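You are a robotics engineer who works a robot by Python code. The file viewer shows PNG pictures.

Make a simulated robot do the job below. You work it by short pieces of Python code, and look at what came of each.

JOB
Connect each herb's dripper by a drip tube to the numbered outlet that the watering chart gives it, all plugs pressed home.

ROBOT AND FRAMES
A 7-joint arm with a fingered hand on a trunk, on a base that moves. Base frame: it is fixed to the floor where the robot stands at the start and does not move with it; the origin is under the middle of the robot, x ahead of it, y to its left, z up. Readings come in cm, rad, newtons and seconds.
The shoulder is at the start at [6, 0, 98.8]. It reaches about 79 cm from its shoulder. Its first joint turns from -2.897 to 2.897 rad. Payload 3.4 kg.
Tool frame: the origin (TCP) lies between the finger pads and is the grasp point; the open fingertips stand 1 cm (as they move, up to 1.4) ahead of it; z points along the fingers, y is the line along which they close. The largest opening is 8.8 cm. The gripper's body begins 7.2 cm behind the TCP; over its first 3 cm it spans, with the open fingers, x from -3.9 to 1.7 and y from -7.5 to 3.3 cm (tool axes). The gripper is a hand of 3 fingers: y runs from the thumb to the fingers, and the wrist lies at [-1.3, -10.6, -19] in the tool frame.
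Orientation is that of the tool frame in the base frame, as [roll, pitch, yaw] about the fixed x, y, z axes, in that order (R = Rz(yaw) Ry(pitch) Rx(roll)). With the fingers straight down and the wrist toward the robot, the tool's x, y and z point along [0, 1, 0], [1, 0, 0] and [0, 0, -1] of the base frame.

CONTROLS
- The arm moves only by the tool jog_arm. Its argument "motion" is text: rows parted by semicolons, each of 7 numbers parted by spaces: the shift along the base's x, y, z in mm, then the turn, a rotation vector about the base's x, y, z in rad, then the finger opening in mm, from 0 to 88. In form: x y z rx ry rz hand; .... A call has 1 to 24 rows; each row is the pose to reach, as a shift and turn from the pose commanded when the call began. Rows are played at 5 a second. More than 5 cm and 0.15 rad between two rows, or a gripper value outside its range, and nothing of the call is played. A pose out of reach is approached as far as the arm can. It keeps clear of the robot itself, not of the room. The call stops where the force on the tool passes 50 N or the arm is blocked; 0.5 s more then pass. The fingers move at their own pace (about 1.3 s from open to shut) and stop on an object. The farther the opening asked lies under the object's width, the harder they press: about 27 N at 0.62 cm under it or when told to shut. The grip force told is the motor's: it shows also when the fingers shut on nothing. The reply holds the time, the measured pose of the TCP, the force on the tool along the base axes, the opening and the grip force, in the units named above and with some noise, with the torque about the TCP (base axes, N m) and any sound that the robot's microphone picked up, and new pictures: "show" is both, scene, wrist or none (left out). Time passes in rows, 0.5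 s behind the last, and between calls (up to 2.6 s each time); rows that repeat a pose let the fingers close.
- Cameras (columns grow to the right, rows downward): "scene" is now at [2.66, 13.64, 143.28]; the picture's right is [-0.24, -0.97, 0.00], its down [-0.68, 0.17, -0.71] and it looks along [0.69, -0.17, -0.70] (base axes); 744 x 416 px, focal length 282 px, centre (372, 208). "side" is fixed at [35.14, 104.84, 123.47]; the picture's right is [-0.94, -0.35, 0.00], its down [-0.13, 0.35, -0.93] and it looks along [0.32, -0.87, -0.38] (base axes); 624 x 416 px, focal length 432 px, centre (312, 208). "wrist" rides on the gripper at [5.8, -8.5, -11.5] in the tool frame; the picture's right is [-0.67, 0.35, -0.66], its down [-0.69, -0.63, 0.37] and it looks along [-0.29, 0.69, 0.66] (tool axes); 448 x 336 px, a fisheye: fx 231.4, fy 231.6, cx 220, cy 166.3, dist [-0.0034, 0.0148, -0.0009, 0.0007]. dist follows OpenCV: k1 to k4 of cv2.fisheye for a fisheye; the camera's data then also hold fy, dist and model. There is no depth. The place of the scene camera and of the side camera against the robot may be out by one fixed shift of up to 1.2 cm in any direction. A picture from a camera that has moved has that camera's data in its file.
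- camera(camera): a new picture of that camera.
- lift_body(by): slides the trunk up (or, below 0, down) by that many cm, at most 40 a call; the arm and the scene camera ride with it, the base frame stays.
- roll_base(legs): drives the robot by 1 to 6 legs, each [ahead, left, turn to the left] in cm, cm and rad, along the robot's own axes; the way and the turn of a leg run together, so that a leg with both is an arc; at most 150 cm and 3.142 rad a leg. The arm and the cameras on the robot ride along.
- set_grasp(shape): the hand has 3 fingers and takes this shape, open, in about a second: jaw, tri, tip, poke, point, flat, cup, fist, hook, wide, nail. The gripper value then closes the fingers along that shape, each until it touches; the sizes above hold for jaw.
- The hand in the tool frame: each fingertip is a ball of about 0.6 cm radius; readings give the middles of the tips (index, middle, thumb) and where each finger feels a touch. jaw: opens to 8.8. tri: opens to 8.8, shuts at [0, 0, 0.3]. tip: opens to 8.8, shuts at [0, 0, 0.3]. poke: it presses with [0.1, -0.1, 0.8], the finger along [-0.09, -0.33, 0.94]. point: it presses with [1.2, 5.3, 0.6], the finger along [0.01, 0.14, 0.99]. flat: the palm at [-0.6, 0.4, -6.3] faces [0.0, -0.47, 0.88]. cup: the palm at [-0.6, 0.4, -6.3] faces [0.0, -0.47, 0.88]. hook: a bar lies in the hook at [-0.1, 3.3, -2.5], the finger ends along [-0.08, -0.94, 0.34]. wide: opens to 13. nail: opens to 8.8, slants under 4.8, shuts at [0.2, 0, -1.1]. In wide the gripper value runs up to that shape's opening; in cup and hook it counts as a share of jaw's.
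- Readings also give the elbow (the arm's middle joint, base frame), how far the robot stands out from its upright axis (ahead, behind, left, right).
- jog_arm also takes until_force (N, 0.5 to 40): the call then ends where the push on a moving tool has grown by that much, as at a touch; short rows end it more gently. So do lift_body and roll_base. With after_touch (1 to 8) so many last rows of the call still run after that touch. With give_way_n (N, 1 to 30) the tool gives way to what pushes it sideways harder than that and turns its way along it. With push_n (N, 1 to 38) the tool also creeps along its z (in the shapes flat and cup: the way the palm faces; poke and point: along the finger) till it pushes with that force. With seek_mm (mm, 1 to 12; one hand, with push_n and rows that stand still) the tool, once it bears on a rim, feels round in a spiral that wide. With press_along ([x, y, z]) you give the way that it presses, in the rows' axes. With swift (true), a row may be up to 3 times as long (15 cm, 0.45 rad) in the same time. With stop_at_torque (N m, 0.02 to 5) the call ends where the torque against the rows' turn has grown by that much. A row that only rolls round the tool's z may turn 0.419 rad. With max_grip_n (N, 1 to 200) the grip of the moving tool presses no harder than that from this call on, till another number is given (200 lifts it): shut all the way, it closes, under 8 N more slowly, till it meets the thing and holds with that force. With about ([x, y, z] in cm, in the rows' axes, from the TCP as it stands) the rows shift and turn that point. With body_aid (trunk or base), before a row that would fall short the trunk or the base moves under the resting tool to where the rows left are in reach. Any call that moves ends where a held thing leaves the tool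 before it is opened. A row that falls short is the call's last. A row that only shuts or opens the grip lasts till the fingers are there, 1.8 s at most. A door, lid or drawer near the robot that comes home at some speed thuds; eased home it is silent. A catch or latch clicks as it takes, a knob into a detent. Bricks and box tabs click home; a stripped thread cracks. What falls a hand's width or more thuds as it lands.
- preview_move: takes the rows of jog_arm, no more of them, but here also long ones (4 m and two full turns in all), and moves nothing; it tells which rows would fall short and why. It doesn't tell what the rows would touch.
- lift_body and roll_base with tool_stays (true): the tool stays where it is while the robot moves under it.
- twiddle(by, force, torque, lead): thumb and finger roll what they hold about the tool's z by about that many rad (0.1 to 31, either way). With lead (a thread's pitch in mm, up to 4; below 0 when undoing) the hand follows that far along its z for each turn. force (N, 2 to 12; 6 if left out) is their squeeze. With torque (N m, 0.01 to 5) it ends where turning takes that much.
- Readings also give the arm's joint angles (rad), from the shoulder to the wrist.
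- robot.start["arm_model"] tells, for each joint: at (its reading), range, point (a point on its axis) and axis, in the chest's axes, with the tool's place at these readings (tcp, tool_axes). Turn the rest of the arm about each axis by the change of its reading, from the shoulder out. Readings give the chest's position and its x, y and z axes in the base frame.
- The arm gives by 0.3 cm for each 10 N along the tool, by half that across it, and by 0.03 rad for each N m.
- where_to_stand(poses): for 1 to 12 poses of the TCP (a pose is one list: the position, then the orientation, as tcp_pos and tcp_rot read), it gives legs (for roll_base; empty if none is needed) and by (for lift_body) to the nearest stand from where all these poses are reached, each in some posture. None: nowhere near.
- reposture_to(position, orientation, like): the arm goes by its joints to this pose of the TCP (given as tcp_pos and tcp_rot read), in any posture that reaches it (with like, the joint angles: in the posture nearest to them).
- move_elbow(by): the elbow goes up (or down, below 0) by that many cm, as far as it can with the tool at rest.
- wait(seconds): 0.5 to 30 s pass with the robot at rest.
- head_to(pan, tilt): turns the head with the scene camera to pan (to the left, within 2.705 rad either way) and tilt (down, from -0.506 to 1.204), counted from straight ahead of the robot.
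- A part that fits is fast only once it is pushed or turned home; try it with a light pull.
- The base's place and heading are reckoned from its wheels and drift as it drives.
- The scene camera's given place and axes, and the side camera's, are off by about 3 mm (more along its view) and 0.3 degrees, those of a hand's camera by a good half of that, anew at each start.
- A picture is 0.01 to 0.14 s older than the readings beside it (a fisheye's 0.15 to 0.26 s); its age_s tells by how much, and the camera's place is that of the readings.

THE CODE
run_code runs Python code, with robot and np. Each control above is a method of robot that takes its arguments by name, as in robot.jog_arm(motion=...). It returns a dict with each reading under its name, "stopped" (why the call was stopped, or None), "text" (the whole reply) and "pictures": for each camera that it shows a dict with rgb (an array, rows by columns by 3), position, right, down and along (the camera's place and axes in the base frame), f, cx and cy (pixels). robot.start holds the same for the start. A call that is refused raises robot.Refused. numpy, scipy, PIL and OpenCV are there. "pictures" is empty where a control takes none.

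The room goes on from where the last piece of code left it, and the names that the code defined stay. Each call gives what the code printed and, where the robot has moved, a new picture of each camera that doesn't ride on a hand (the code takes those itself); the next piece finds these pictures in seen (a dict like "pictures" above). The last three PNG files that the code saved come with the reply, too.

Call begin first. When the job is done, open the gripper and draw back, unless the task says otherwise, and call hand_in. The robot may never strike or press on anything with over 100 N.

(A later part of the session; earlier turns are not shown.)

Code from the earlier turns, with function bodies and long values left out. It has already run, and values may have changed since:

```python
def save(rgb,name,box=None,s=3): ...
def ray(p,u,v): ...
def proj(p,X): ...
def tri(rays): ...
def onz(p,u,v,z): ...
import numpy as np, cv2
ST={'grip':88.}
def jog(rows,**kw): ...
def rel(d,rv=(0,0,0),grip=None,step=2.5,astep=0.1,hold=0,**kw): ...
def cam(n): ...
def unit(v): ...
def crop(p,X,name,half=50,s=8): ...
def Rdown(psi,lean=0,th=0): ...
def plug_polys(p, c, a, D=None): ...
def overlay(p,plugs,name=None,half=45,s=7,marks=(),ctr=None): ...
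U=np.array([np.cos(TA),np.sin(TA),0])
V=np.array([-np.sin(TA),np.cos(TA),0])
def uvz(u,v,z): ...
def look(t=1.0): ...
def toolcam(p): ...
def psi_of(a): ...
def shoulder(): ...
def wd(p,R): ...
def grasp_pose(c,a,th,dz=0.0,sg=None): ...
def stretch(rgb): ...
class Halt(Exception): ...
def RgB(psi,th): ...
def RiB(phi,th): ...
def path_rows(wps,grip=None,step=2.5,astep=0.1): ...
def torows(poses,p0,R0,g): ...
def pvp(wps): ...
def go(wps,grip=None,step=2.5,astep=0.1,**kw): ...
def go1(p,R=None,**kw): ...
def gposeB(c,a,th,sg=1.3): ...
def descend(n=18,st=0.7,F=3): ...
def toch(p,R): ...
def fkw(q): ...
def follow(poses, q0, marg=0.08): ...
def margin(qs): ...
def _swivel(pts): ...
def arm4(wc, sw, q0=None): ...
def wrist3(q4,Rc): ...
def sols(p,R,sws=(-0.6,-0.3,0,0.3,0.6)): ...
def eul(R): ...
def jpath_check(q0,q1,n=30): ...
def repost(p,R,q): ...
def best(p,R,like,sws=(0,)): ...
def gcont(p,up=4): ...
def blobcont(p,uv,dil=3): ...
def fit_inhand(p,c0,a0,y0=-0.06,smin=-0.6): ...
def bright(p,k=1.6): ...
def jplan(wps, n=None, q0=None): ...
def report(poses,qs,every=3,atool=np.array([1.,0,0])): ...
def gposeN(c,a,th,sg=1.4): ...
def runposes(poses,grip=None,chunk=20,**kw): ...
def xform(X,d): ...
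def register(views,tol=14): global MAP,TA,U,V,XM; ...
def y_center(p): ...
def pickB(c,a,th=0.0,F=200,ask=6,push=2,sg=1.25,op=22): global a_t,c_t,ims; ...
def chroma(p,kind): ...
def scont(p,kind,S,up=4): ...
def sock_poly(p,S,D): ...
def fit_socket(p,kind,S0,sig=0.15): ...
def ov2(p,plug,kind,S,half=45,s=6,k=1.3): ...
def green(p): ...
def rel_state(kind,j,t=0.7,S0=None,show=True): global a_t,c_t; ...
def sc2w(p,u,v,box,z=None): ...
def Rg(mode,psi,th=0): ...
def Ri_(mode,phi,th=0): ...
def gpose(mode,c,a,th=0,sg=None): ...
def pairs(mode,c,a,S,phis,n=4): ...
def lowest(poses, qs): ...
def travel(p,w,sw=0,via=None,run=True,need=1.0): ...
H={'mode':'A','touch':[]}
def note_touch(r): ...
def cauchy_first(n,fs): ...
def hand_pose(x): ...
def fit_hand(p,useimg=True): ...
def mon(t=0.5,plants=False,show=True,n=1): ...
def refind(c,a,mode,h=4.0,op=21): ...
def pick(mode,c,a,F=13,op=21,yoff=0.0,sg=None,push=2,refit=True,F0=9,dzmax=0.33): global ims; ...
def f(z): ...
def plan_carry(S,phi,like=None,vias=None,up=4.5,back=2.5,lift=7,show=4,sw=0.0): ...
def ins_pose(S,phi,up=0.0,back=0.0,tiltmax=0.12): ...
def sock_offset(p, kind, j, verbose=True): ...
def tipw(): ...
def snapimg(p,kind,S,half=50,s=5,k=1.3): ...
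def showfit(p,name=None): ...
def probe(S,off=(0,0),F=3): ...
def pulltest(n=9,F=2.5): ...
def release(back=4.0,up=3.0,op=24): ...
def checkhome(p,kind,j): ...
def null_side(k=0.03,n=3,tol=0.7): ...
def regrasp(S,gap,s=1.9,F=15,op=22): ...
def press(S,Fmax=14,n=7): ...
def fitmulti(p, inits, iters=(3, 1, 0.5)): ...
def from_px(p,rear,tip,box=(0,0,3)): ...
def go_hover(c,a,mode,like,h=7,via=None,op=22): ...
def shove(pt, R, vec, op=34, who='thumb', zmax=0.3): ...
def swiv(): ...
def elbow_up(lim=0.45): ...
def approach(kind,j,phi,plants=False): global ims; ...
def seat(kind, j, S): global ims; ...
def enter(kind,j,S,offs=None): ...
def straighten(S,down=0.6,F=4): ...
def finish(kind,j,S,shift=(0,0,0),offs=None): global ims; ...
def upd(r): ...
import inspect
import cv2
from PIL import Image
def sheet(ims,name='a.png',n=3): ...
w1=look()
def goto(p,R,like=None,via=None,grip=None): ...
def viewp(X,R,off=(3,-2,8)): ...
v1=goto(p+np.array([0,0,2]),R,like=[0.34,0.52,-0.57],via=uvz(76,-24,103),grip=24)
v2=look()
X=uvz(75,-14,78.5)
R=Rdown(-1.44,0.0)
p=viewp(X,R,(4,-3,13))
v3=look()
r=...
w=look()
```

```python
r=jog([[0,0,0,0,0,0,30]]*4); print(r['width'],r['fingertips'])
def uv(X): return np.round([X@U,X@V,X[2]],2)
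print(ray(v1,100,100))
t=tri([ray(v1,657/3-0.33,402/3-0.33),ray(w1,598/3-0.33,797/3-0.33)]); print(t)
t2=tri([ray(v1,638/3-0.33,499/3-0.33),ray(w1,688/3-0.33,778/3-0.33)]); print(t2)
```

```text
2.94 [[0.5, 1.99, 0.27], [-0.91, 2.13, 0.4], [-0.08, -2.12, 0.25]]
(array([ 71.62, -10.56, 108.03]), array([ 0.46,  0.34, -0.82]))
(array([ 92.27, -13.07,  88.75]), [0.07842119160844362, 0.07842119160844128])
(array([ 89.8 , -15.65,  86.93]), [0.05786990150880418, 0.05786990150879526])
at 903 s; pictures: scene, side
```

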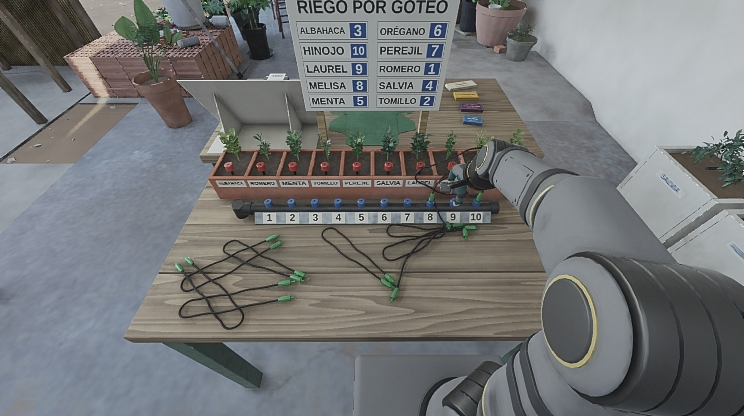

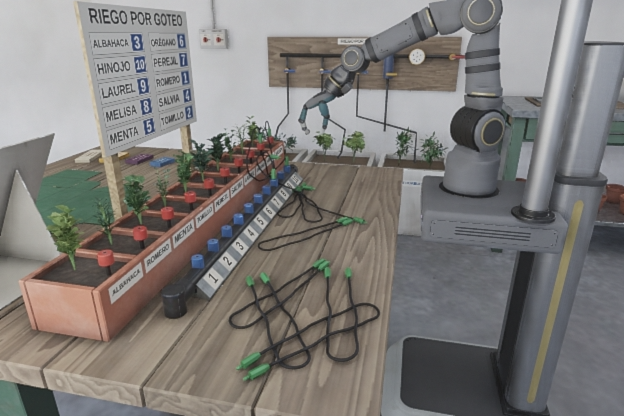

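```python
rear,tip=t[0],t2[0]
a=unit(tip-rear); c=(rear+tip)/2+a*(2.96-2.02)
print(uv(c),uv(a))
def Rair(a,zp,mode='A'):
    x=-a if mode=='A' else a
    z=unit(np.array(zp,float)-x*(np.array(zp,float)@x)); return np.c_[x,np.cross(z,x),z]
R=Rair(a,(0,0,-1))
gp=c-R@np.array([-1.65,0,0.15])
print(uv(gp),[(s[0],s[1]) for s in sols(gp,R,(-0.35,0,0.35))])
hp=gp-R[:,2]*6
v4=goto(hp,R,grip=24)
im=overlay(bright(v4,1.3),[(c,a)],'a.png',half=80,s=7)
```

```text
[ 87.94 -25.93  87.41] [-0.69 -0.56 -0.45]
[ 89.03 -25.05  88.29] [(array([-0.23,  0.69, -0.57,  1.64,  1.02,  0.2 ,  0.02]), -0.35), (array([ 0.21,  0.61,  0.  ,  1.64, -0.69,  0.15,  1.48]), 0), (array([ 0.21,  0.61,  0.  ,  1.64,  2.45, -0.15, -1.66]), 0), (array([ 0.65,  0.69,  0.57,  1.64, -1.41,  0.36,  1.95]), 0.35), (array([ 0.65,  0.69,  0.57,  1.64,  1.73, -0.36, -1.19]), 0.35)]
goto q [-0.3   0.55 -0.7   1.7   0.87  0.3   0.11] -0.35 0.8677456896172968
travel rows 11 clear 8.3 end [ 89.49 -15.88  93.67]
at 907 s; pictures: scene, side, a.png
```

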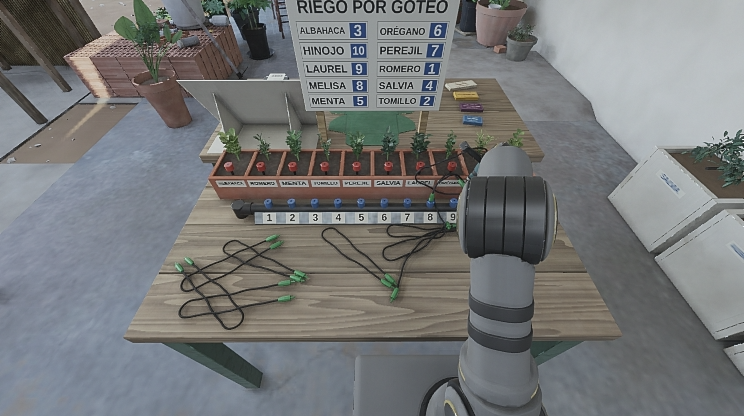

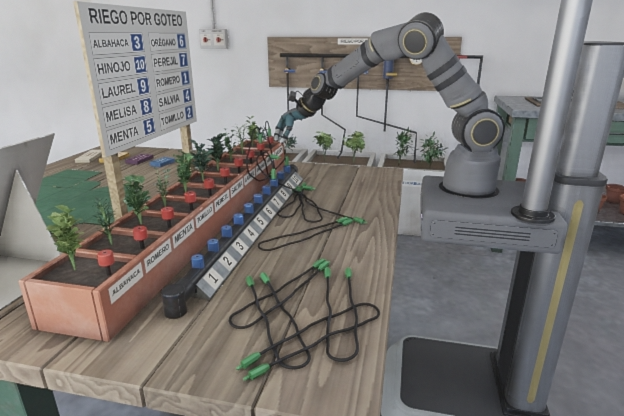

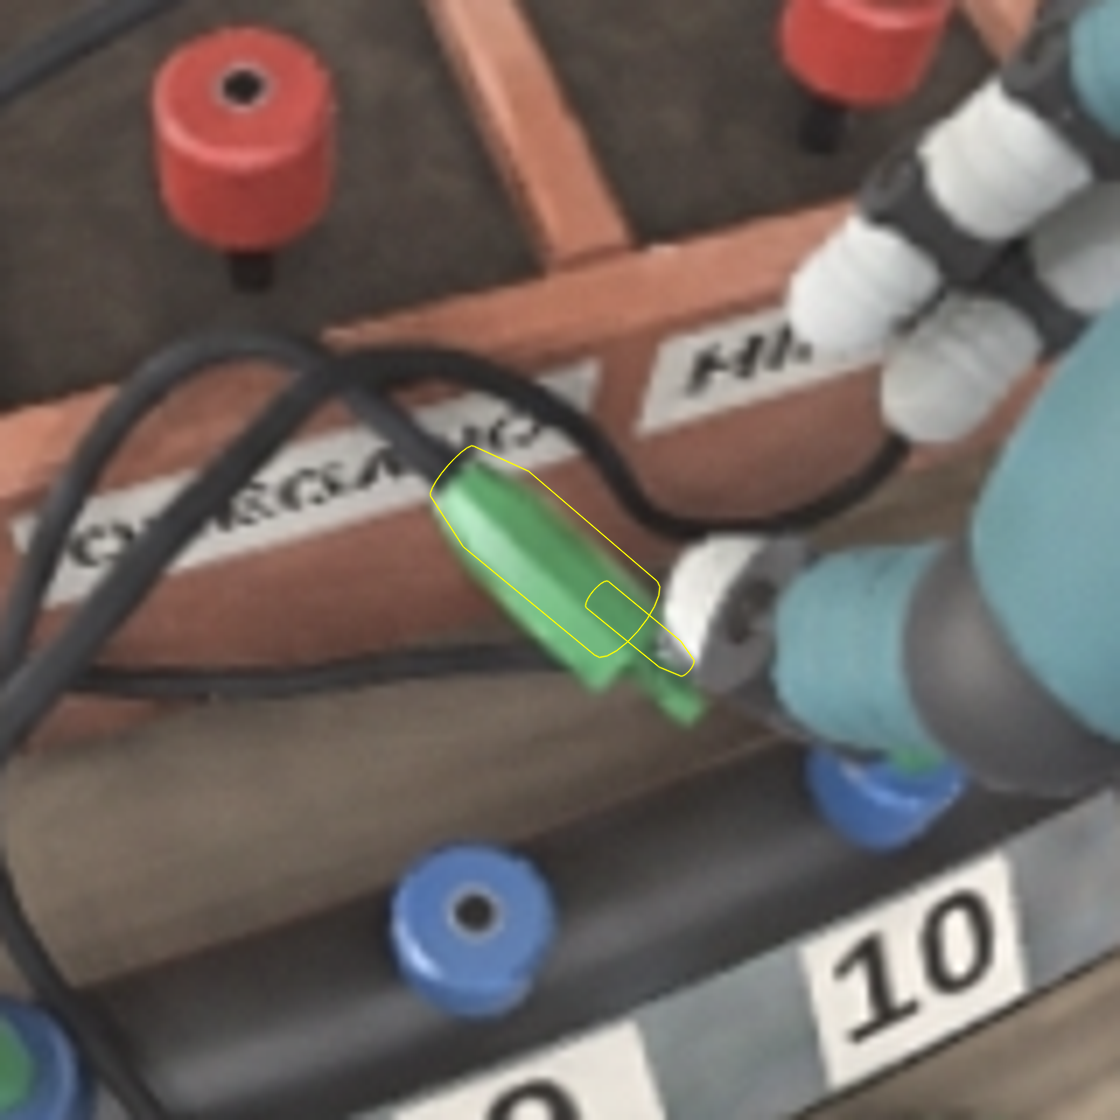

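```python
b4=crop(bright(v4,1.3),c,'b.png',40,12)
R2=Rdown(-1.3,0.25); p2=viewp(c,R2,(2,-2,9))
print(uv(p2))
go1(p2,R2); v5=look()
b5=crop(bright(v5,1.3),c,'c.png',40,12)
print(b4,b5)
```

```text
[ 92.36 -27.3   95.64]
{'stopped': None, 'tcp_pos': [94.52, -16.12, 95.32], 'tcp_rot': [-2.942, -0.033, 1.736], 'wrist_force': [0.0, -1.0, -0.7], 'moment': [0.0, 0.0, -0.02], 'width': 2.36, 'grip_force': 0.0, 'joint angles': [0.248, 1.213, -0.33, 0.215, 0.501, 1.318, -0.363]} {'out of reach, approached as far as the arm can': 'row 13 (row 13: the arm is stretched; short by 0.8 cm and 0.122 rad)', "joints allow a turn about the tool's z of": [0.0, 0.0], 'mean force': [0.0, -1.0, -0.7]}
Traceback (most recent call last):
  File "code114", line 5, in <module>
    go1(p2,R2); v5=look()
    ~~~^^^^^^^
Halt: short [0.48 0.34 0.32] 0.12
at 910 s; pictures: scene, side, b.png
```

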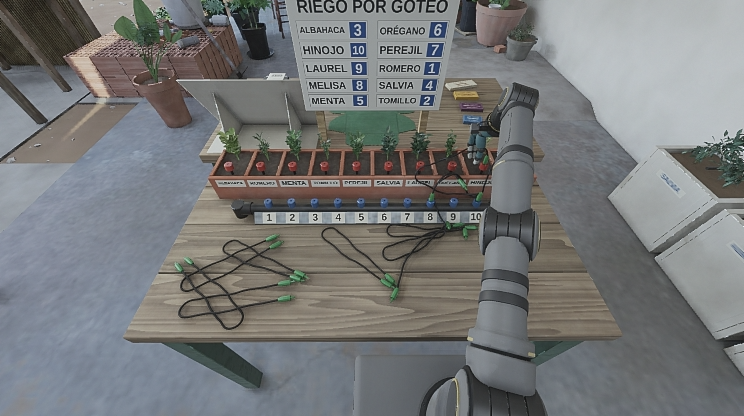

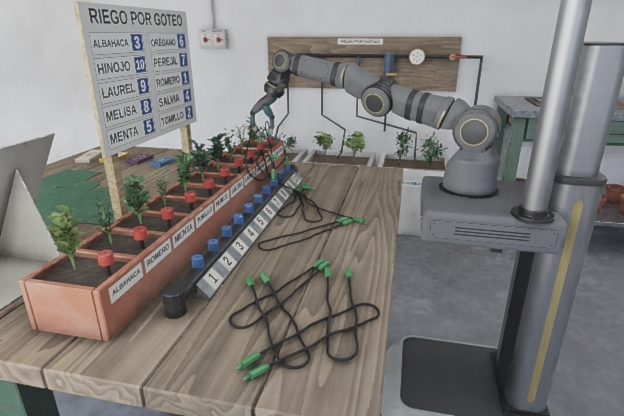

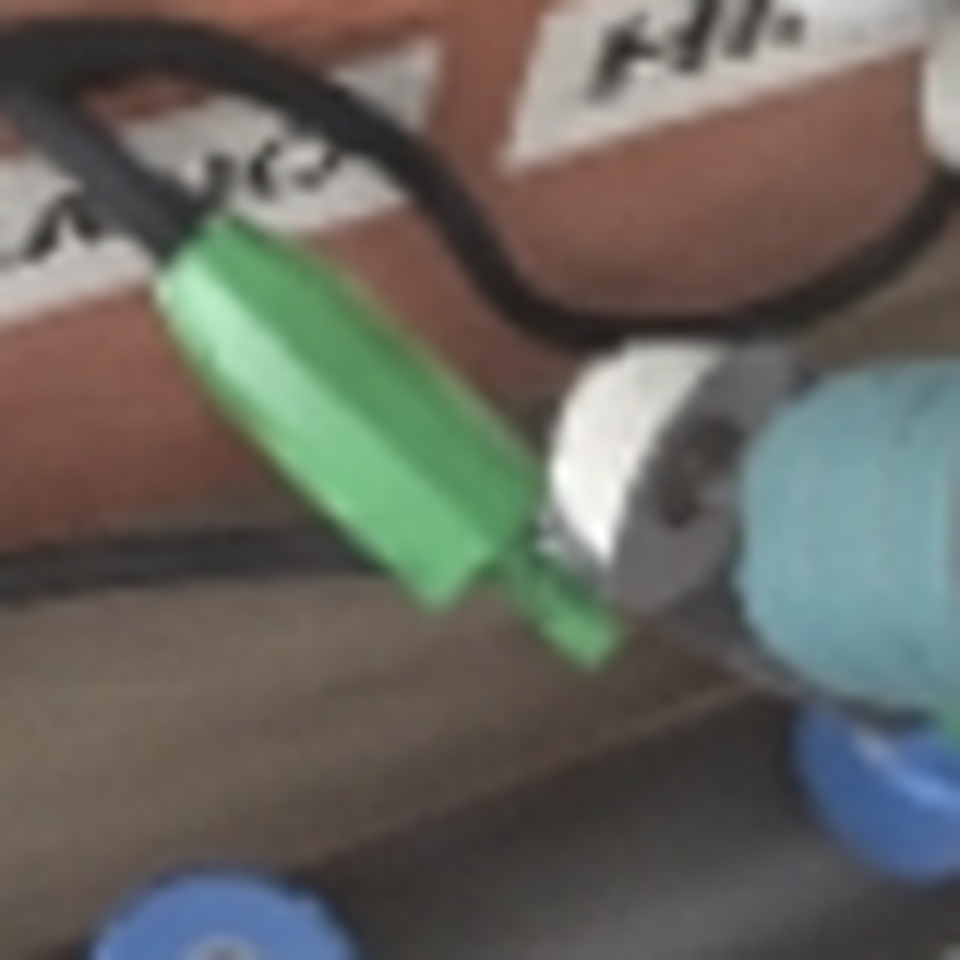

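```python
r=robot.wait(seconds=0.5); upd(r)
v5=look()
b5=crop(bright(v5,1.3),c,'c.png',40,12)
print(b4,b5,ST['p'],ST['q'])
save(v5['rgb'],'a.png',None,2)
```

```text
(139, 192, 12) (91, 197, 12) [ 94.49 -15.87  95.39] [ 0.25  1.21 -0.33  0.22  0.5   1.32 -0.36]
at 912 s; pictures: scene, side, c.png, a.png
```

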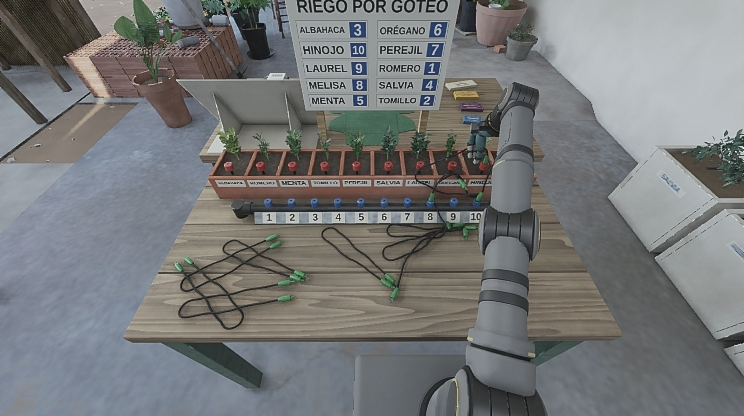

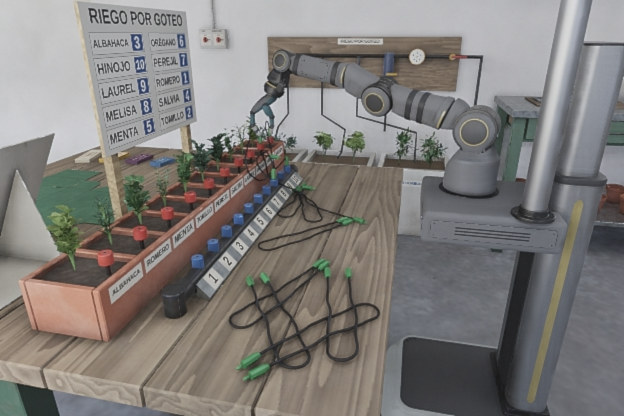

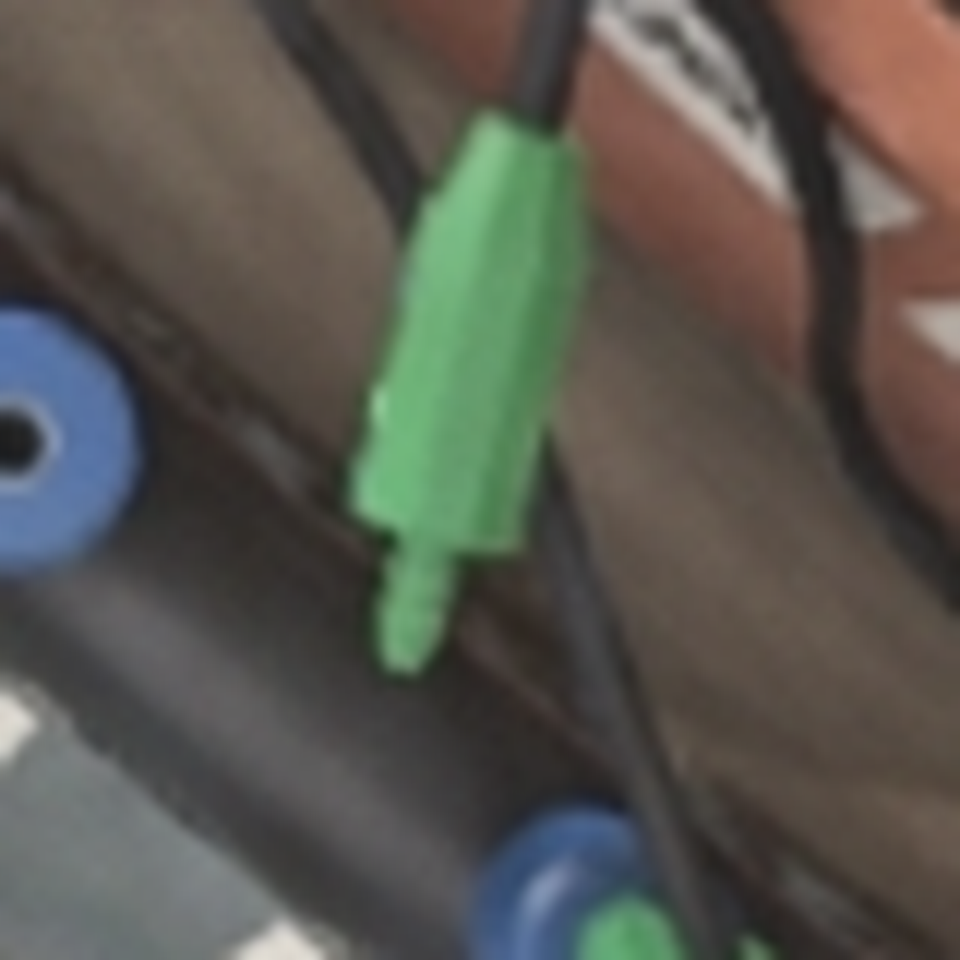

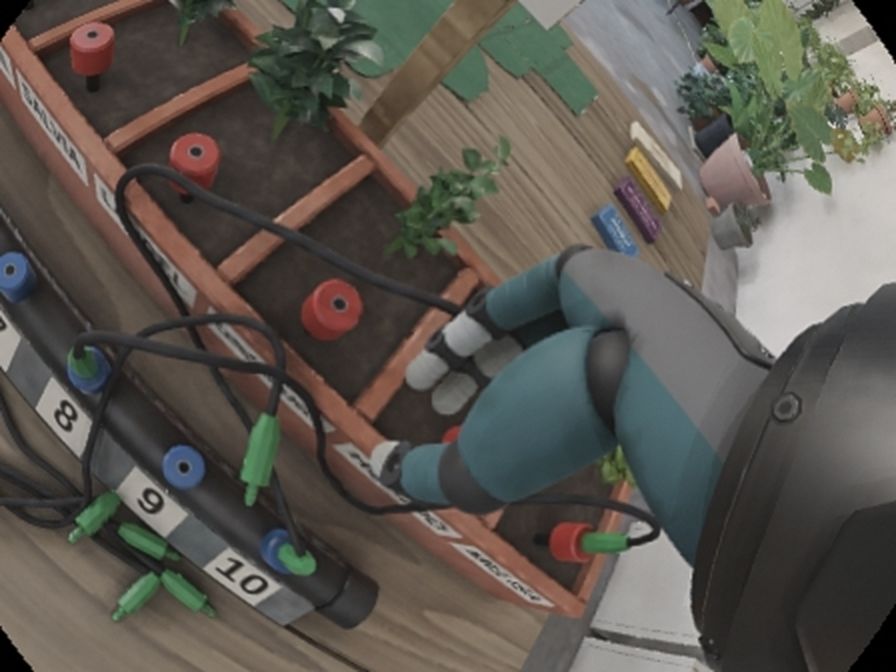

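```python
def pxb(b,x,y): return (b[0]+(x+0.5)/b[2]-0.5, b[1]+(y+0.5)/b[2]-0.5)
tr_=tri([ray(v4,*pxb(b4,190,247)),ray(v5,*pxb(b5,530,128))]); tt=tri([ray(v4,*pxb(b4,605,655)),ray(v5,*pxb(b5,400,672))]); tc=tri([ray(v4,*pxb(b4,492,548)),ray(v5,*pxb(b5,436,530))])
print(tr_,tt,tc,np.linalg.norm(tr_[0]-tt[0]))
a=unit(tt[0]-tr_[0]); c=(tr_[0]+tt[0])/2+a*0.94
print(uv(c),uv(a),uv(tc[0]))
R=Rair(a,(0,0,-1)); gp=c-R@np.array([-1.65,0,0.15])
print(uv(gp),uv(R[:,1]),uv(R[:,2]))
go1(hp+np.array([0,0,1.5]),R)
go1(gp-R[:,2]*3,R); v6=look(); print(ST['q'])
sheet([overlay(bright(v,1.3),[(c,a)],None,half=50,s=5) for v in (v4,v5,v6)])
```

```text
(array([ 92.38, -13.13,  88.3 ]), [0.004103909395211176, 0.004103909395220413]) (array([ 89.02, -15.56,  87.06]), [0.04077122031658807, 0.04077122031659182]) (array([ 89.96, -14.94,  87.3 ]), [0.038609689881303796, 0.038609689881293034]) 4.331233658775881
[ 87.47 -25.78  87.41] [-0.84 -0.46 -0.29] [ 87.46 -25.84  87.3 ]
[ 88.82 -25.04  88.03] [ 0.48 -0.88  0.  ] [ 0.25  0.14 -0.96]
[-0.52  0.8  -0.92  1.52  0.43  0.48  0.81]
at 917 s; pictures: scene, side, a.png
```

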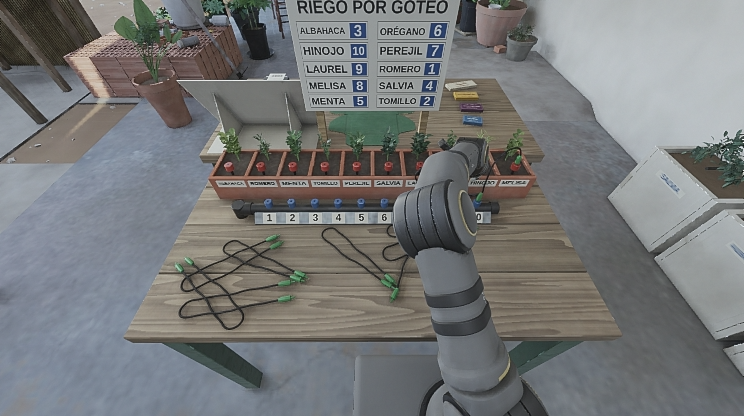

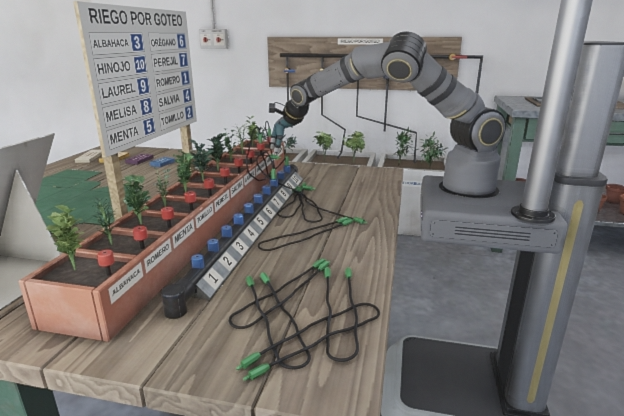

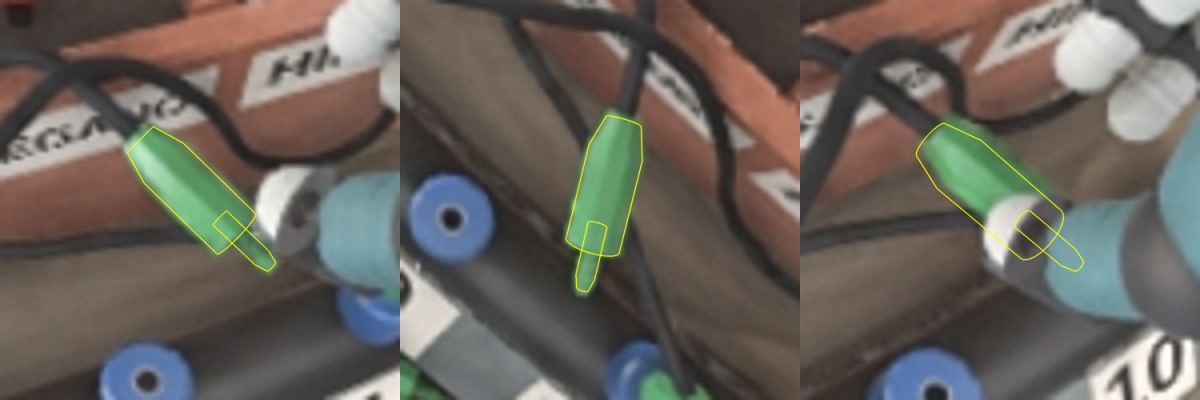

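```python
gp2=gp+R@np.array([0,0.15,-0.15])
go1(gp2-R[:,2]*1.3,R,grip=26,step=1.0); v7=look()
go1(gp2,R,step=0.7,until_force=2.5); v8=look()
print(ST['r'].get('touch'),ST['r']['mean force'],ST['r']['width'],ST['r']['fingertips'])
c2=c+R@np.array([0,0.15,-0.15])
sheet([overlay(bright(v,1.3),[(c2,a)],None,half=50,s=5) for v in (v7,v8)])
crop(cam('side'),c,'b.png',30,14)
```

```text
None [0.05, 0.13, -0.04] 2.47 [[0.51, 1.92, 0.47], [-0.89, 1.9, 0.34], [0.02, -1.92, 0.19]]
at 921 s; pictures: scene, side, a.png, b.png
```

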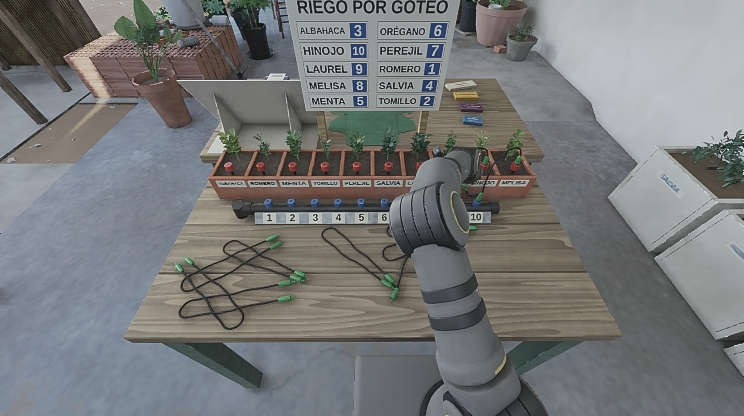

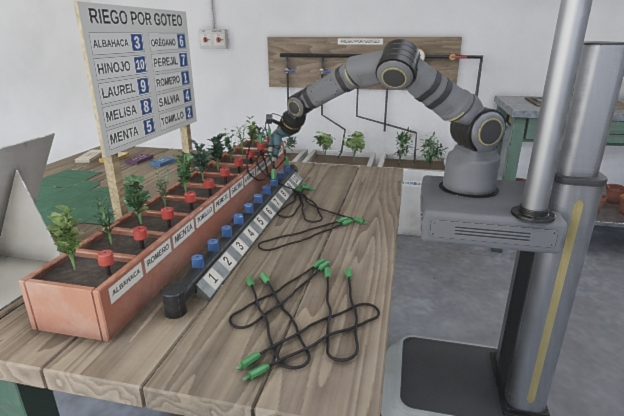

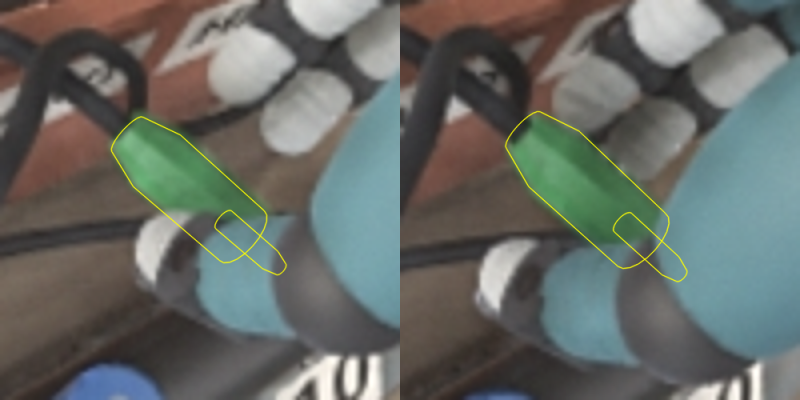

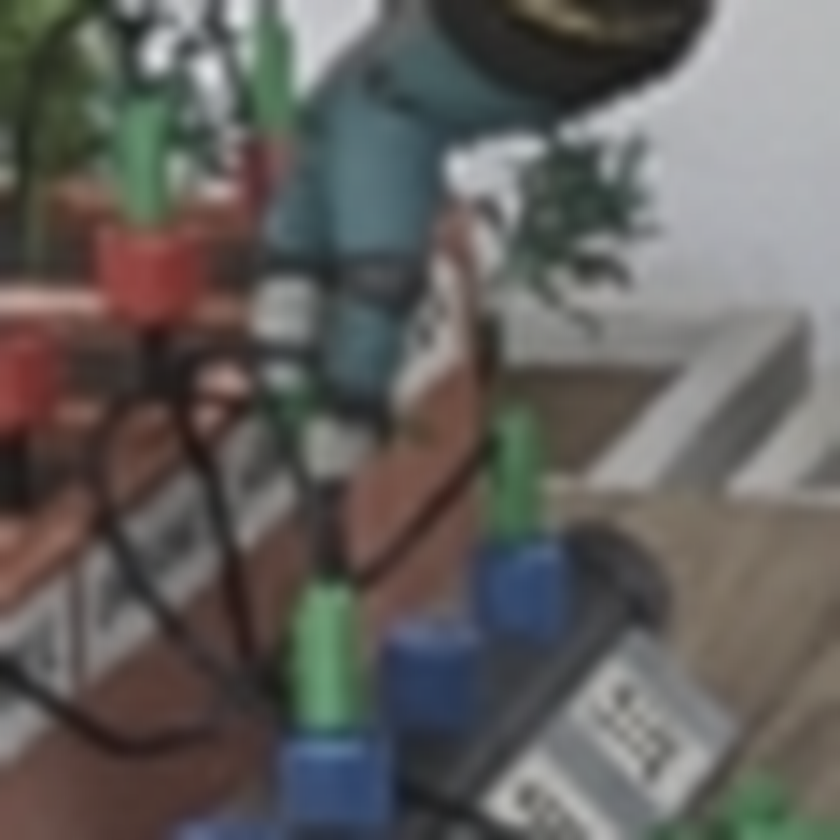

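```python
r=jog([[0,0,0,0,0,0,0]]*2,max_grip_n=9)
print(r['width'],r['grip_force'],r.get('touch'),r['fingertips'])
H.update(mode='A',touch=[],x=np.array([1.3,0,0.15,0,0,0.]),snap=False)
note_touch(r)
p=mon(); print(ST['r'].get('touch'))
sheet([showfit(ST['w'])],n=1)
import dis
co=pick.__code__
print([ (i.opname,i.argrepr) for i in dis.get_instructions(pick) ][-150:])
```

```text
0.01 9.5 [[0.6, 0.59, -1.27], None, [0.09, -0.59, -1.5]] [[0.5, 0.29, 0.35], [-0.86, 0.2, 0.32], [-0.03, -0.45, 0.24]]
t 923 w 0.01 g 8.5 x [ 1.2  -0.07  0.26  0.03  0.06 -0.05] tip [-2.28 -0.15  0.13] (1.32, 26, -0.13, 0.04) ('TOUCH', [[0.63, 0.43, -1.26], None, [0.02, -0.43, -0.58]])
[[0.63, 0.43, -1.26], None, [0.02, -0.43, -0.58]]
[('LOAD_CONST', '0'), ('LOAD_CONST', '0'), ('LOAD_CONST', '0'), ('LOAD_CONST', '0'), ('LOAD_FAST', 'op'), ('BUILD_LIST', ''), ('BUILD_LIST', ''), ('LOAD_CONST', '2'), ('BINARY_OP', '*'), ('BUILD_LIST', ''), ('LOAD_CONST', '(0, 0, 0, 0, 0, 0, 0)'), ('LIST_EXTEND', ''), ('BUILD_LIST', ''), ('LOAD_CONST', '4'), ('BINARY_OP', '*'), ('BINARY_OP', '+'), ('LOAD_FAST_LOAD_FAST', 'F0, push'), ('LOAD_CONST', "('max_grip_n', 'push_n')"), ('CALL_KW', ''), ('STORE_FAST', 'r'), ('LOAD_GLOBAL', 'print + NULL'), ('LOAD_CONST', "'shut'"), ('LOAD_FAST', 'r'), ('LOAD_CONST', "'width'"), ('BINARY_SUBSCR', ''), ('LOAD_FAST', 'r'), ('LOAD_CONST', "'grip_force'"), ('BINARY_SUBSCR', ''), ('LOAD_FAST', 'r'), ('LOAD_ATTR', 'get + NULL|self'), ('LOAD_CONST', "'touch'"), ('CALL', ''), ('LOAD_FAST', 'r'), ('LOAD_CONST', "'stopped'"), ('BINARY_SUBSCR', ''), ('CALL', ''), ('POP_TOP', ''), ('LOAD_FAST', 'r'), ('LOAD_CONST', "'width'"), ('BINARY_SUBSCR', ''), ('LOAD_CONST', '1.3'), ('COMPARE_OP', 'bool(>)'), ('POP_JUMP_IF_FALSE', 'to L10'), ('LOAD_GLOBAL', 'sheet + NULL'), ('LOAD_GLOBAL', 'ims'),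 ('LOAD_CONST', '1'), ('LOAD_CONST', "('n',)"), ('CALL_KW', ''), ('POP_TOP', ''), ('LOAD_GLOBAL', 'Halt + NULL'), ('LOAD_CONST', "'did not shut'"), ('CALL', ''), ('RAISE_VARARGS', ''), ('LOAD_GLOBAL', 'H'), ('LOAD_ATTR', 'update + NULL|self'), ('LOAD_FAST', 'mode'), ('BUILD_LIST', ''), ('LOAD_GLOBAL', 'np'), ('LOAD_ATTR', 'array + NULL|self'), ('LOAD_GLOBAL', 'abs + NULL'), ('LOAD_FAST', 'c_t'), ('LOAD_CONST', '0'), ('BINARY_SUBSCR', ''), ('CALL', ''), ('LOAD_CONST', '-0.12'), ('LOAD_CONST', '0.35'), ('LOAD_CONST', '0.04'), ('LOAD_CONST', '0.0'), ('BUILD_LIST', ''), ('CALL', ''), ('LOAD_CONST', "('mode', 'touch', 'x')"), ('CALL_KW', ''), ('POP_TOP', ''), ('LOAD_GLOBAL', 'rel + NULL'), ('BUILD_LIST', ''), ('LOAD_CONST', '(0, 0, 1.2)'), ('LIST_EXTEND', ''), ('LOAD_CONST', '0.6'), ('LOAD_CONST', "('step',)"), ('CALL_KW', ''), ('STORE_FAST', 'r'), ('LOAD_GLOBAL', 'note_touch + NULL'), ('LOAD_FAST', 'r'), ('CALL', ''), ('POP_TOP', ''), ('LOAD_GLOBAL', 'mon + NULL'), ('LOAD_CONST', '0.5'), ('CALL', ''), ('POP_TOP', ''), ('LOAD_GLOBAL', 'ST'), ('LOAD_CONST', "'r'"), ('BINARY_SUBSCR', ''), ('LOAD_CONST', "'width'"), ('BINARY_SUBSCR', ''), ('LOAD_CONST', '0.2'), ('COMPARE_OP', 'bool(<)'), ('POP_JUMP_IF_FALSE', 'to L11'), ('LOAD_GLOBAL', 'sheet + NULL'), ('LOAD_GLOBAL', 'ims'), ('CALL', ''), ('POP_TOP', ''), ('LOAD_GLOBAL', 'Halt + NULL'), ('LOAD_CONST', "'no hold'"), ('CALL', ''), ('RAISE_VARARGS', ''), ('LOAD_GLOBAL', 'jog + NULL'), ('BUILD_LIST', ''), ('LOAD_CONST', '(0, 0, 0, 0, 0, 0, 0)'), ('LIST_EXTEND', ''), ('BUILD_LIST', ''), ('LOAD_CONST', '2'), ('BINARY_OP', '*'), ('LOAD_FAST', 'F'), ('LOAD_CONST', "('max_grip_n',)"), ('CALL_KW', ''), ('STORE_FAST', 'r'), ('LOAD_GLOBAL', 'note_touch + NULL'), ('LOAD_FAST', 'r'), ('CALL', ''), ('POP_TOP', ''), ('LOAD_GLOBAL', 'mon + NULL'),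 ('LOAD_CONST', '0.5'), ('LOAD_CONST', '2'), ('LOAD_CONST', "('n',)"), ('CALL_KW', ''), ('POP_TOP', ''), ('LOAD_GLOBAL', 'ST'), ('LOAD_CONST', "'r'"), ('BINARY_SUBSCR', ''), ('LOAD_CONST', "'width'"), ('BINARY_SUBSCR', ''), ('LOAD_CONST', '0.2'), ('COMPARE_OP', 'bool(<)'), ('POP_JUMP_IF_FALSE', 'to L12'), ('LOAD_GLOBAL', 'sheet + NULL'), ('LOAD_GLOBAL', 'ims'), ('CALL', ''), ('POP_TOP', ''), ('LOAD_GLOBAL', 'Halt + NULL'), ('LOAD_CONST', "'no hold'"), ('CALL', ''), ('RAISE_VARARGS', ''), ('LOAD_FAST_LOAD_FAST', 'c, a'), ('BUILD_TUPLE', ''), ('RETURN_VALUE', ''), ('SWAP', ''), ('POP_TOP', ''), ('SWAP', ''), ('STORE_FAST', 'i'), ('RERAISE', '')]
at 923 s; pictures: scene, side, a.png
```

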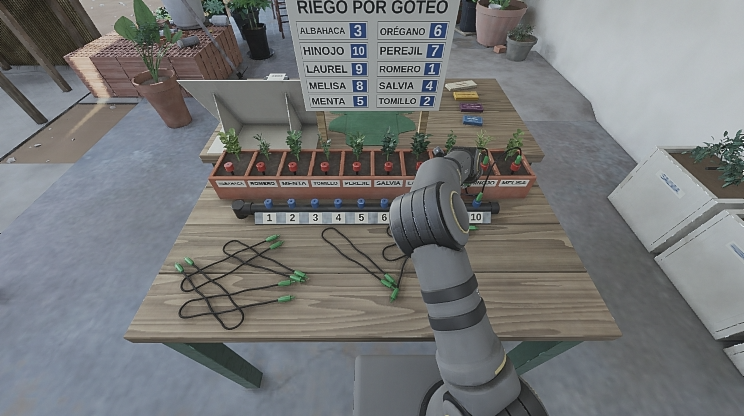

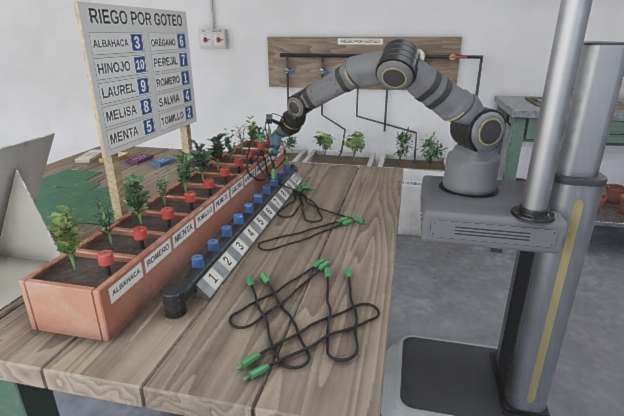

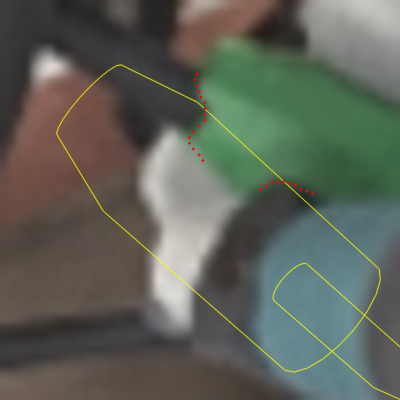

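```python
w=look(); print(ST['r'].get('touch'),ST['r']['fingertips'],ST['r']['grip_force'])
crop(bright(w,1.3),ST['p'],'a.png',60,9)
```

```text
[[0.56, 0.39, -1.22], None, [0.11, -0.44, -0.43]] [[0.54, 0.2, 0.3], [-0.86, 0.1, 0.21], [-0.04, -0.52, 0.2]] 8.5
at 924 s; pictures: scene, side, a.png
```

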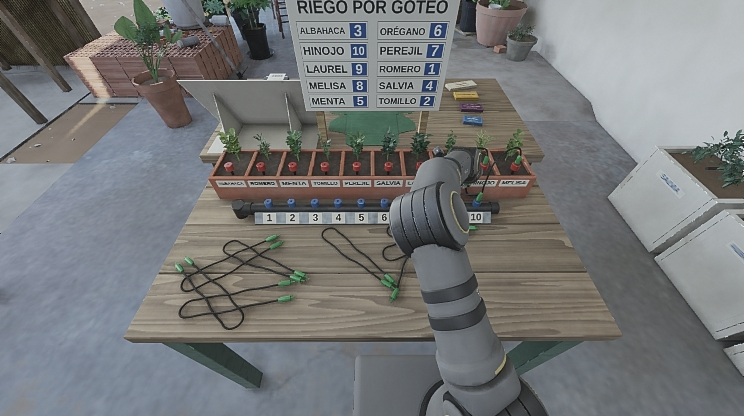

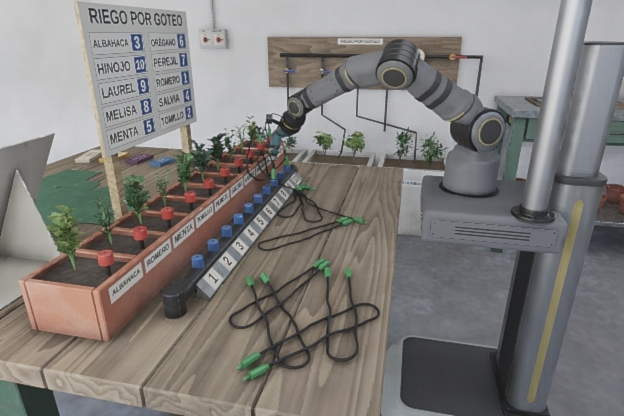

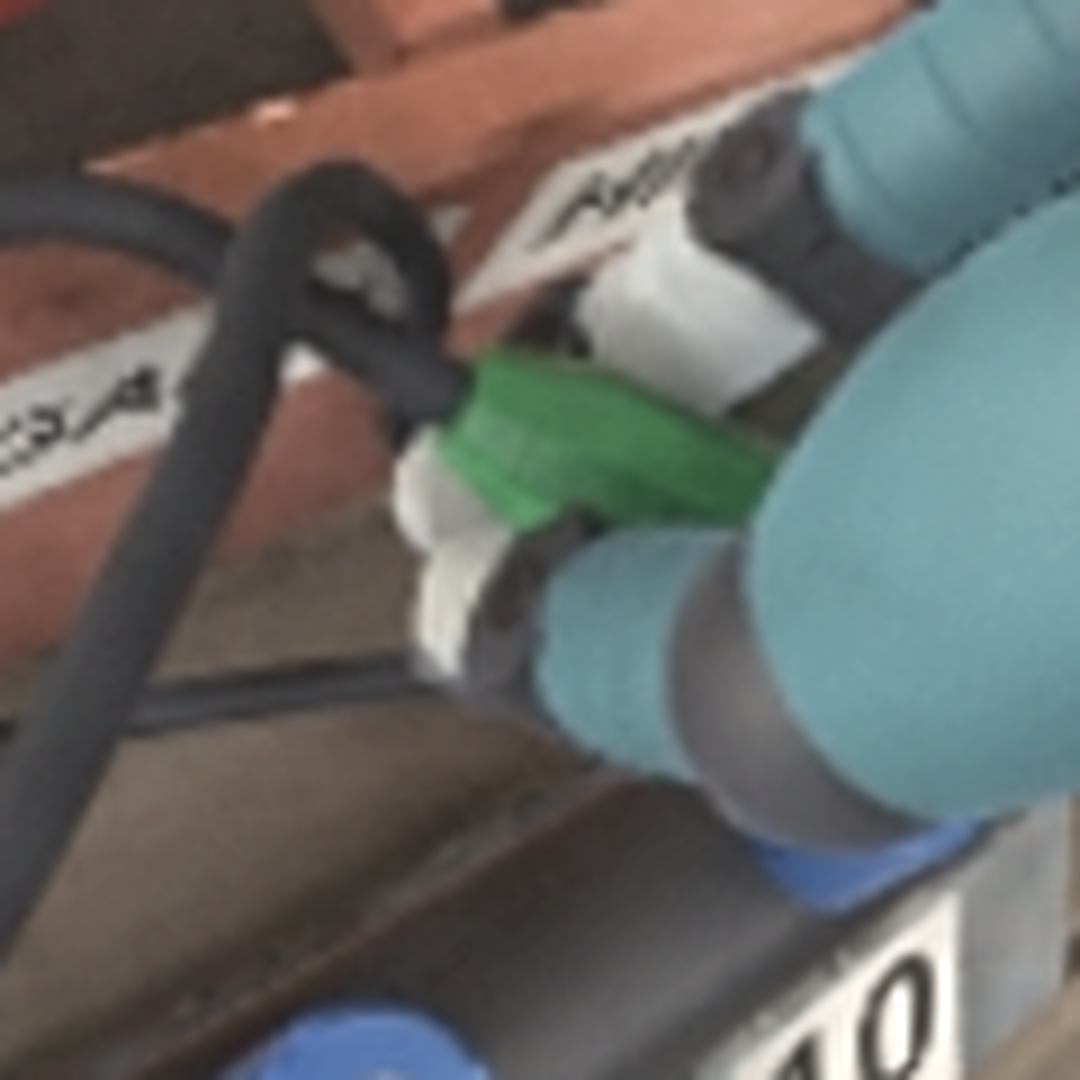

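```python
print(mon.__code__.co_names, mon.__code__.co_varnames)
r=jog([[0,0,0,0,0,0,26]]*3); print(r['width'],r['fingertips'],r.get('touch'))
v9=look()
rel(-R[:,2]*0.4); v10=look()
sheet([overlay(bright(v,1.3),[(c2,a)],None,half=50,s=5) for v in (v9,v10)])
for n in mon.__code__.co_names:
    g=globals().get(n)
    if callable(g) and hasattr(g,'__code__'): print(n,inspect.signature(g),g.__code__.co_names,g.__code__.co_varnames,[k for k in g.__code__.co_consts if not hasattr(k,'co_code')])
```

```text
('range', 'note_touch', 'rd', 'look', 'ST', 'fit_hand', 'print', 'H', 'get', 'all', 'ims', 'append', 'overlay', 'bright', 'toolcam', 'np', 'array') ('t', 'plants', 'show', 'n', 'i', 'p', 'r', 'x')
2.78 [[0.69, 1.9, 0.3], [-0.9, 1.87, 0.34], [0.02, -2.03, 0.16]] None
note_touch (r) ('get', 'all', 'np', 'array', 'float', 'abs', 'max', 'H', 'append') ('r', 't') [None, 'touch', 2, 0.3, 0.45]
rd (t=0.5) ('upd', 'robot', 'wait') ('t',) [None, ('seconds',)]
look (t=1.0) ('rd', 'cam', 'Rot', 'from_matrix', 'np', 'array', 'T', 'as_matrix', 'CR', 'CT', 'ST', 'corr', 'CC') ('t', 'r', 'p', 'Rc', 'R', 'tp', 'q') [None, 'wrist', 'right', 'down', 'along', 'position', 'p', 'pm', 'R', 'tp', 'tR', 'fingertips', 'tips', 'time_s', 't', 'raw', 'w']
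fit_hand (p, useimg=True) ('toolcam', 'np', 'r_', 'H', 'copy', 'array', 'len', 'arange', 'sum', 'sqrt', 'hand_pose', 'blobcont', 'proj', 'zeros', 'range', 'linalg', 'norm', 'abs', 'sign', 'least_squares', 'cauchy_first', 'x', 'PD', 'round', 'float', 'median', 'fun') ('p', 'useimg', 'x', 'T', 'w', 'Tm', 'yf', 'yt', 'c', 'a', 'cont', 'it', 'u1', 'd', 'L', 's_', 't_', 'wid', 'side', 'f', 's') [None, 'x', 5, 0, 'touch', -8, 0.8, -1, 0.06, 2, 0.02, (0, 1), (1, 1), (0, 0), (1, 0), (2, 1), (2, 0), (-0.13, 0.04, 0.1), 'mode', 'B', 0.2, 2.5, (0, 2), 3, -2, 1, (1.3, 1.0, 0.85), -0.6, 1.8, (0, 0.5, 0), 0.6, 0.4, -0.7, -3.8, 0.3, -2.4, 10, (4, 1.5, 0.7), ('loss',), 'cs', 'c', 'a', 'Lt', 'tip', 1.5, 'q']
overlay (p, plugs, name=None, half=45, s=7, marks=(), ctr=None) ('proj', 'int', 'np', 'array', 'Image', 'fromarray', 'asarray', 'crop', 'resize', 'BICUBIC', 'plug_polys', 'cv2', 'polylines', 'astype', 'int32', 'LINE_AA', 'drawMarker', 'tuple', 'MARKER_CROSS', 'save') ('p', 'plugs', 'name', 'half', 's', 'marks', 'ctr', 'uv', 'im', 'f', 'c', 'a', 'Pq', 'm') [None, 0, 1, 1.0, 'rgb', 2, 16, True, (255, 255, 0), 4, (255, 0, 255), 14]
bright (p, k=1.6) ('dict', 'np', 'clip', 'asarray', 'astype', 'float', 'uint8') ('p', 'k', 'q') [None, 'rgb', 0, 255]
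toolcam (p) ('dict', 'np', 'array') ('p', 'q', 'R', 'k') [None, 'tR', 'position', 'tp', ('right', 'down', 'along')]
at 929 s; pictures: scene, side, a.png
```

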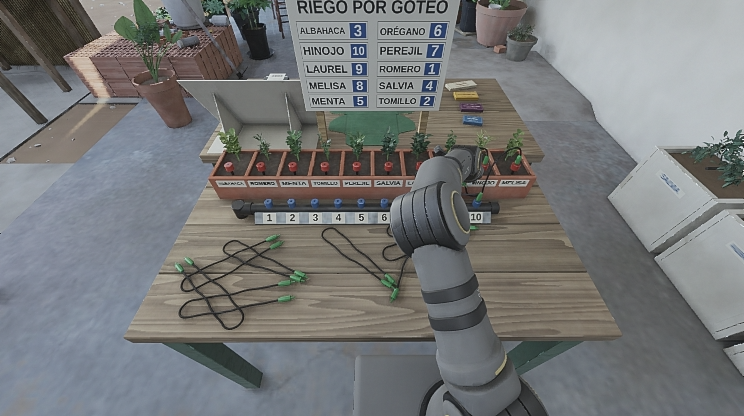

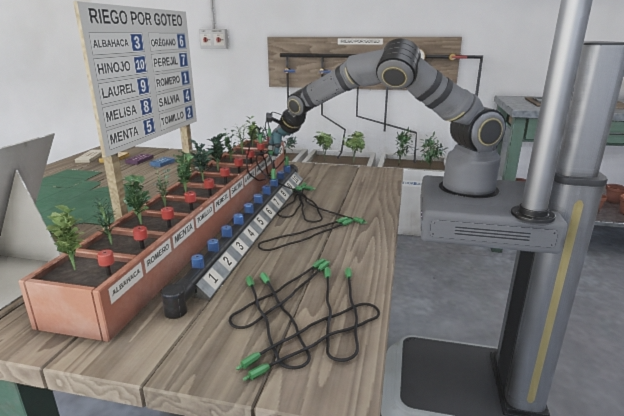

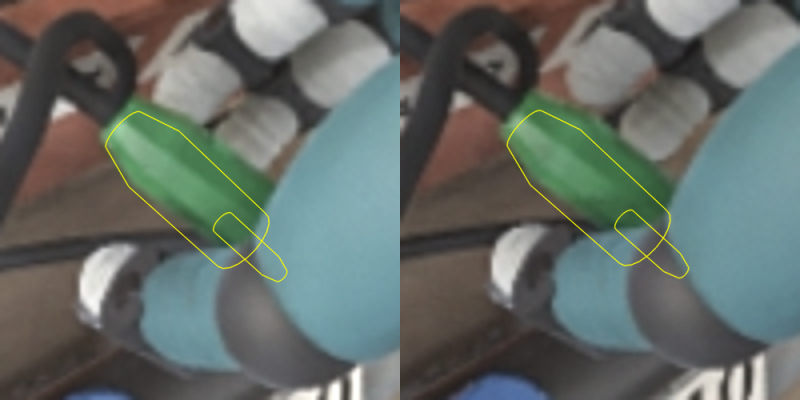

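```python
from scipy.optimize import least_squares
from scipy.spatial.transform import Rotation as Rot
def gcont(p,X,half=40,s=4):
    u0=proj(p,X); u0=np.ravel(u0); x0,y0=int(u0[0]-half),int(u0[1]-half)
    im=np.asarray(Image.fromarray(np.asarray(p['rgb'])).crop((x0,y0,x0+2*half,y0+2*half)).resize((2*half*s,2*half*s),Image.BICUBIC)).astype(float)
    g=(im[...,1]-np.maximum(im[...,0],im[...,2]))/(im[...,1]+15)
    m=(g>0.12).astype(np.uint8)
    n,lab,st,cen=cv2.connectedComponentsWithStats(m)
    if n<2: return np.zeros((0,2))
    k=1+np.argmin([np.hypot(*(cen[i]-half*s))+(1e4 if st[i,4]<60*s*s/4 else 0) for i in range(1,n)])
    cs=max(cv2.findContours((lab==k).astype(np.uint8),cv2.RETR_EXTERNAL,cv2.CHAIN_APPROX_NONE)[0],key=len)[::4,0].astype(float)
    return (cs+0.5)/s-0.5+[x0,y0]
def sdpoly(P,Q):
    P=np.asarray(P,float).reshape(-1,2); A=P; B=np.roll(P,-1,0); E=B-A; L=(E**2).sum(1)+1e-12
    D=Q[:,None]-A[None]; t=np.clip((D*E).sum(2)/L,0,1); d=np.linalg.norm(D-t[...,None]*E,axis=2).min(1)
    cr=E[None,:,0]*D[...,1]-E[None,:,1]*D[...,0]
    ins=(cr>=-1e-9).all(1)|(cr<=1e-9).all(1)
    return np.where(ins,-d,d)
def fit3d(views,c0,a0):
    conts=[gcont(v,c0-a0*1.2) for v in views]
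    e1=unit(np.cross(a0,[0.1,0.2,1])); e2=np.cross(a0,e1)
    def ca(x): return c0+x[:3],unit(a0+e1*x[3]+e2*x[4])
    def f(x):
        c,a=ca(x); out=[]
        for v,Q in zip(views,conts):
            out.append(np.min([sdpoly(P,Q) for P in plug_polys(v,c,a)],0))
        return np.r_[np.concatenate(out),x[:3]*0.3]
    x=np.zeros(5)
    for sc_ in (4,1.5,0.6):
        x=least_squares(f,x,loss='cauchy',f_scale=sc_,diff_step=None,x_scale=0.1).x
    c,a=ca(x); print('fit3d shift',x.round(2),'med res',np.median(np.abs(f(x))).round(2))
    return c,a
go1(gp2-R[:,2]*6.5+R[:,0]*-1.0+R[:,1]*1.5,R,step=1.5); va=look()
R2=Rot.from_rotvec([0,0,0.6]).as_matrix()@R; p2=viewp(c2,R2,(1,-1,7.5))
print(uv(p2),[(s[0],s[1]) for s in sols(p2,R2,(-0.35,0))]); print(pvp([(p2,R2)]))
c3,a3=fit3d([va],c2,a); print(uv(c3),uv(a3))
sheet([overlay(bright(va,1.3),[(c3,a3)],None,half=50,s=5)])
```

```text
[ 87.   -29.16  94.46] [(array([-0.08,  0.62, -0.61,  1.48,  0.95,  0.6 , -0.42]), -0.35), (array([-0.08,  0.62, -0.61,  1.48, -2.19, -0.6 ,  2.72]), -0.35), (array([ 0.37,  0.54,  0.  ,  1.48,  0.38,  0.46, -0.09]), 0)]
every row is in reach
fit3d shift [-0.21  1.11  3.11  0.05 -0.62] med res 0.39
[ 87.44 -24.81  90.67] [-0.89 -0.37  0.25]
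at 932 s; pictures: scene, side, a.png
```

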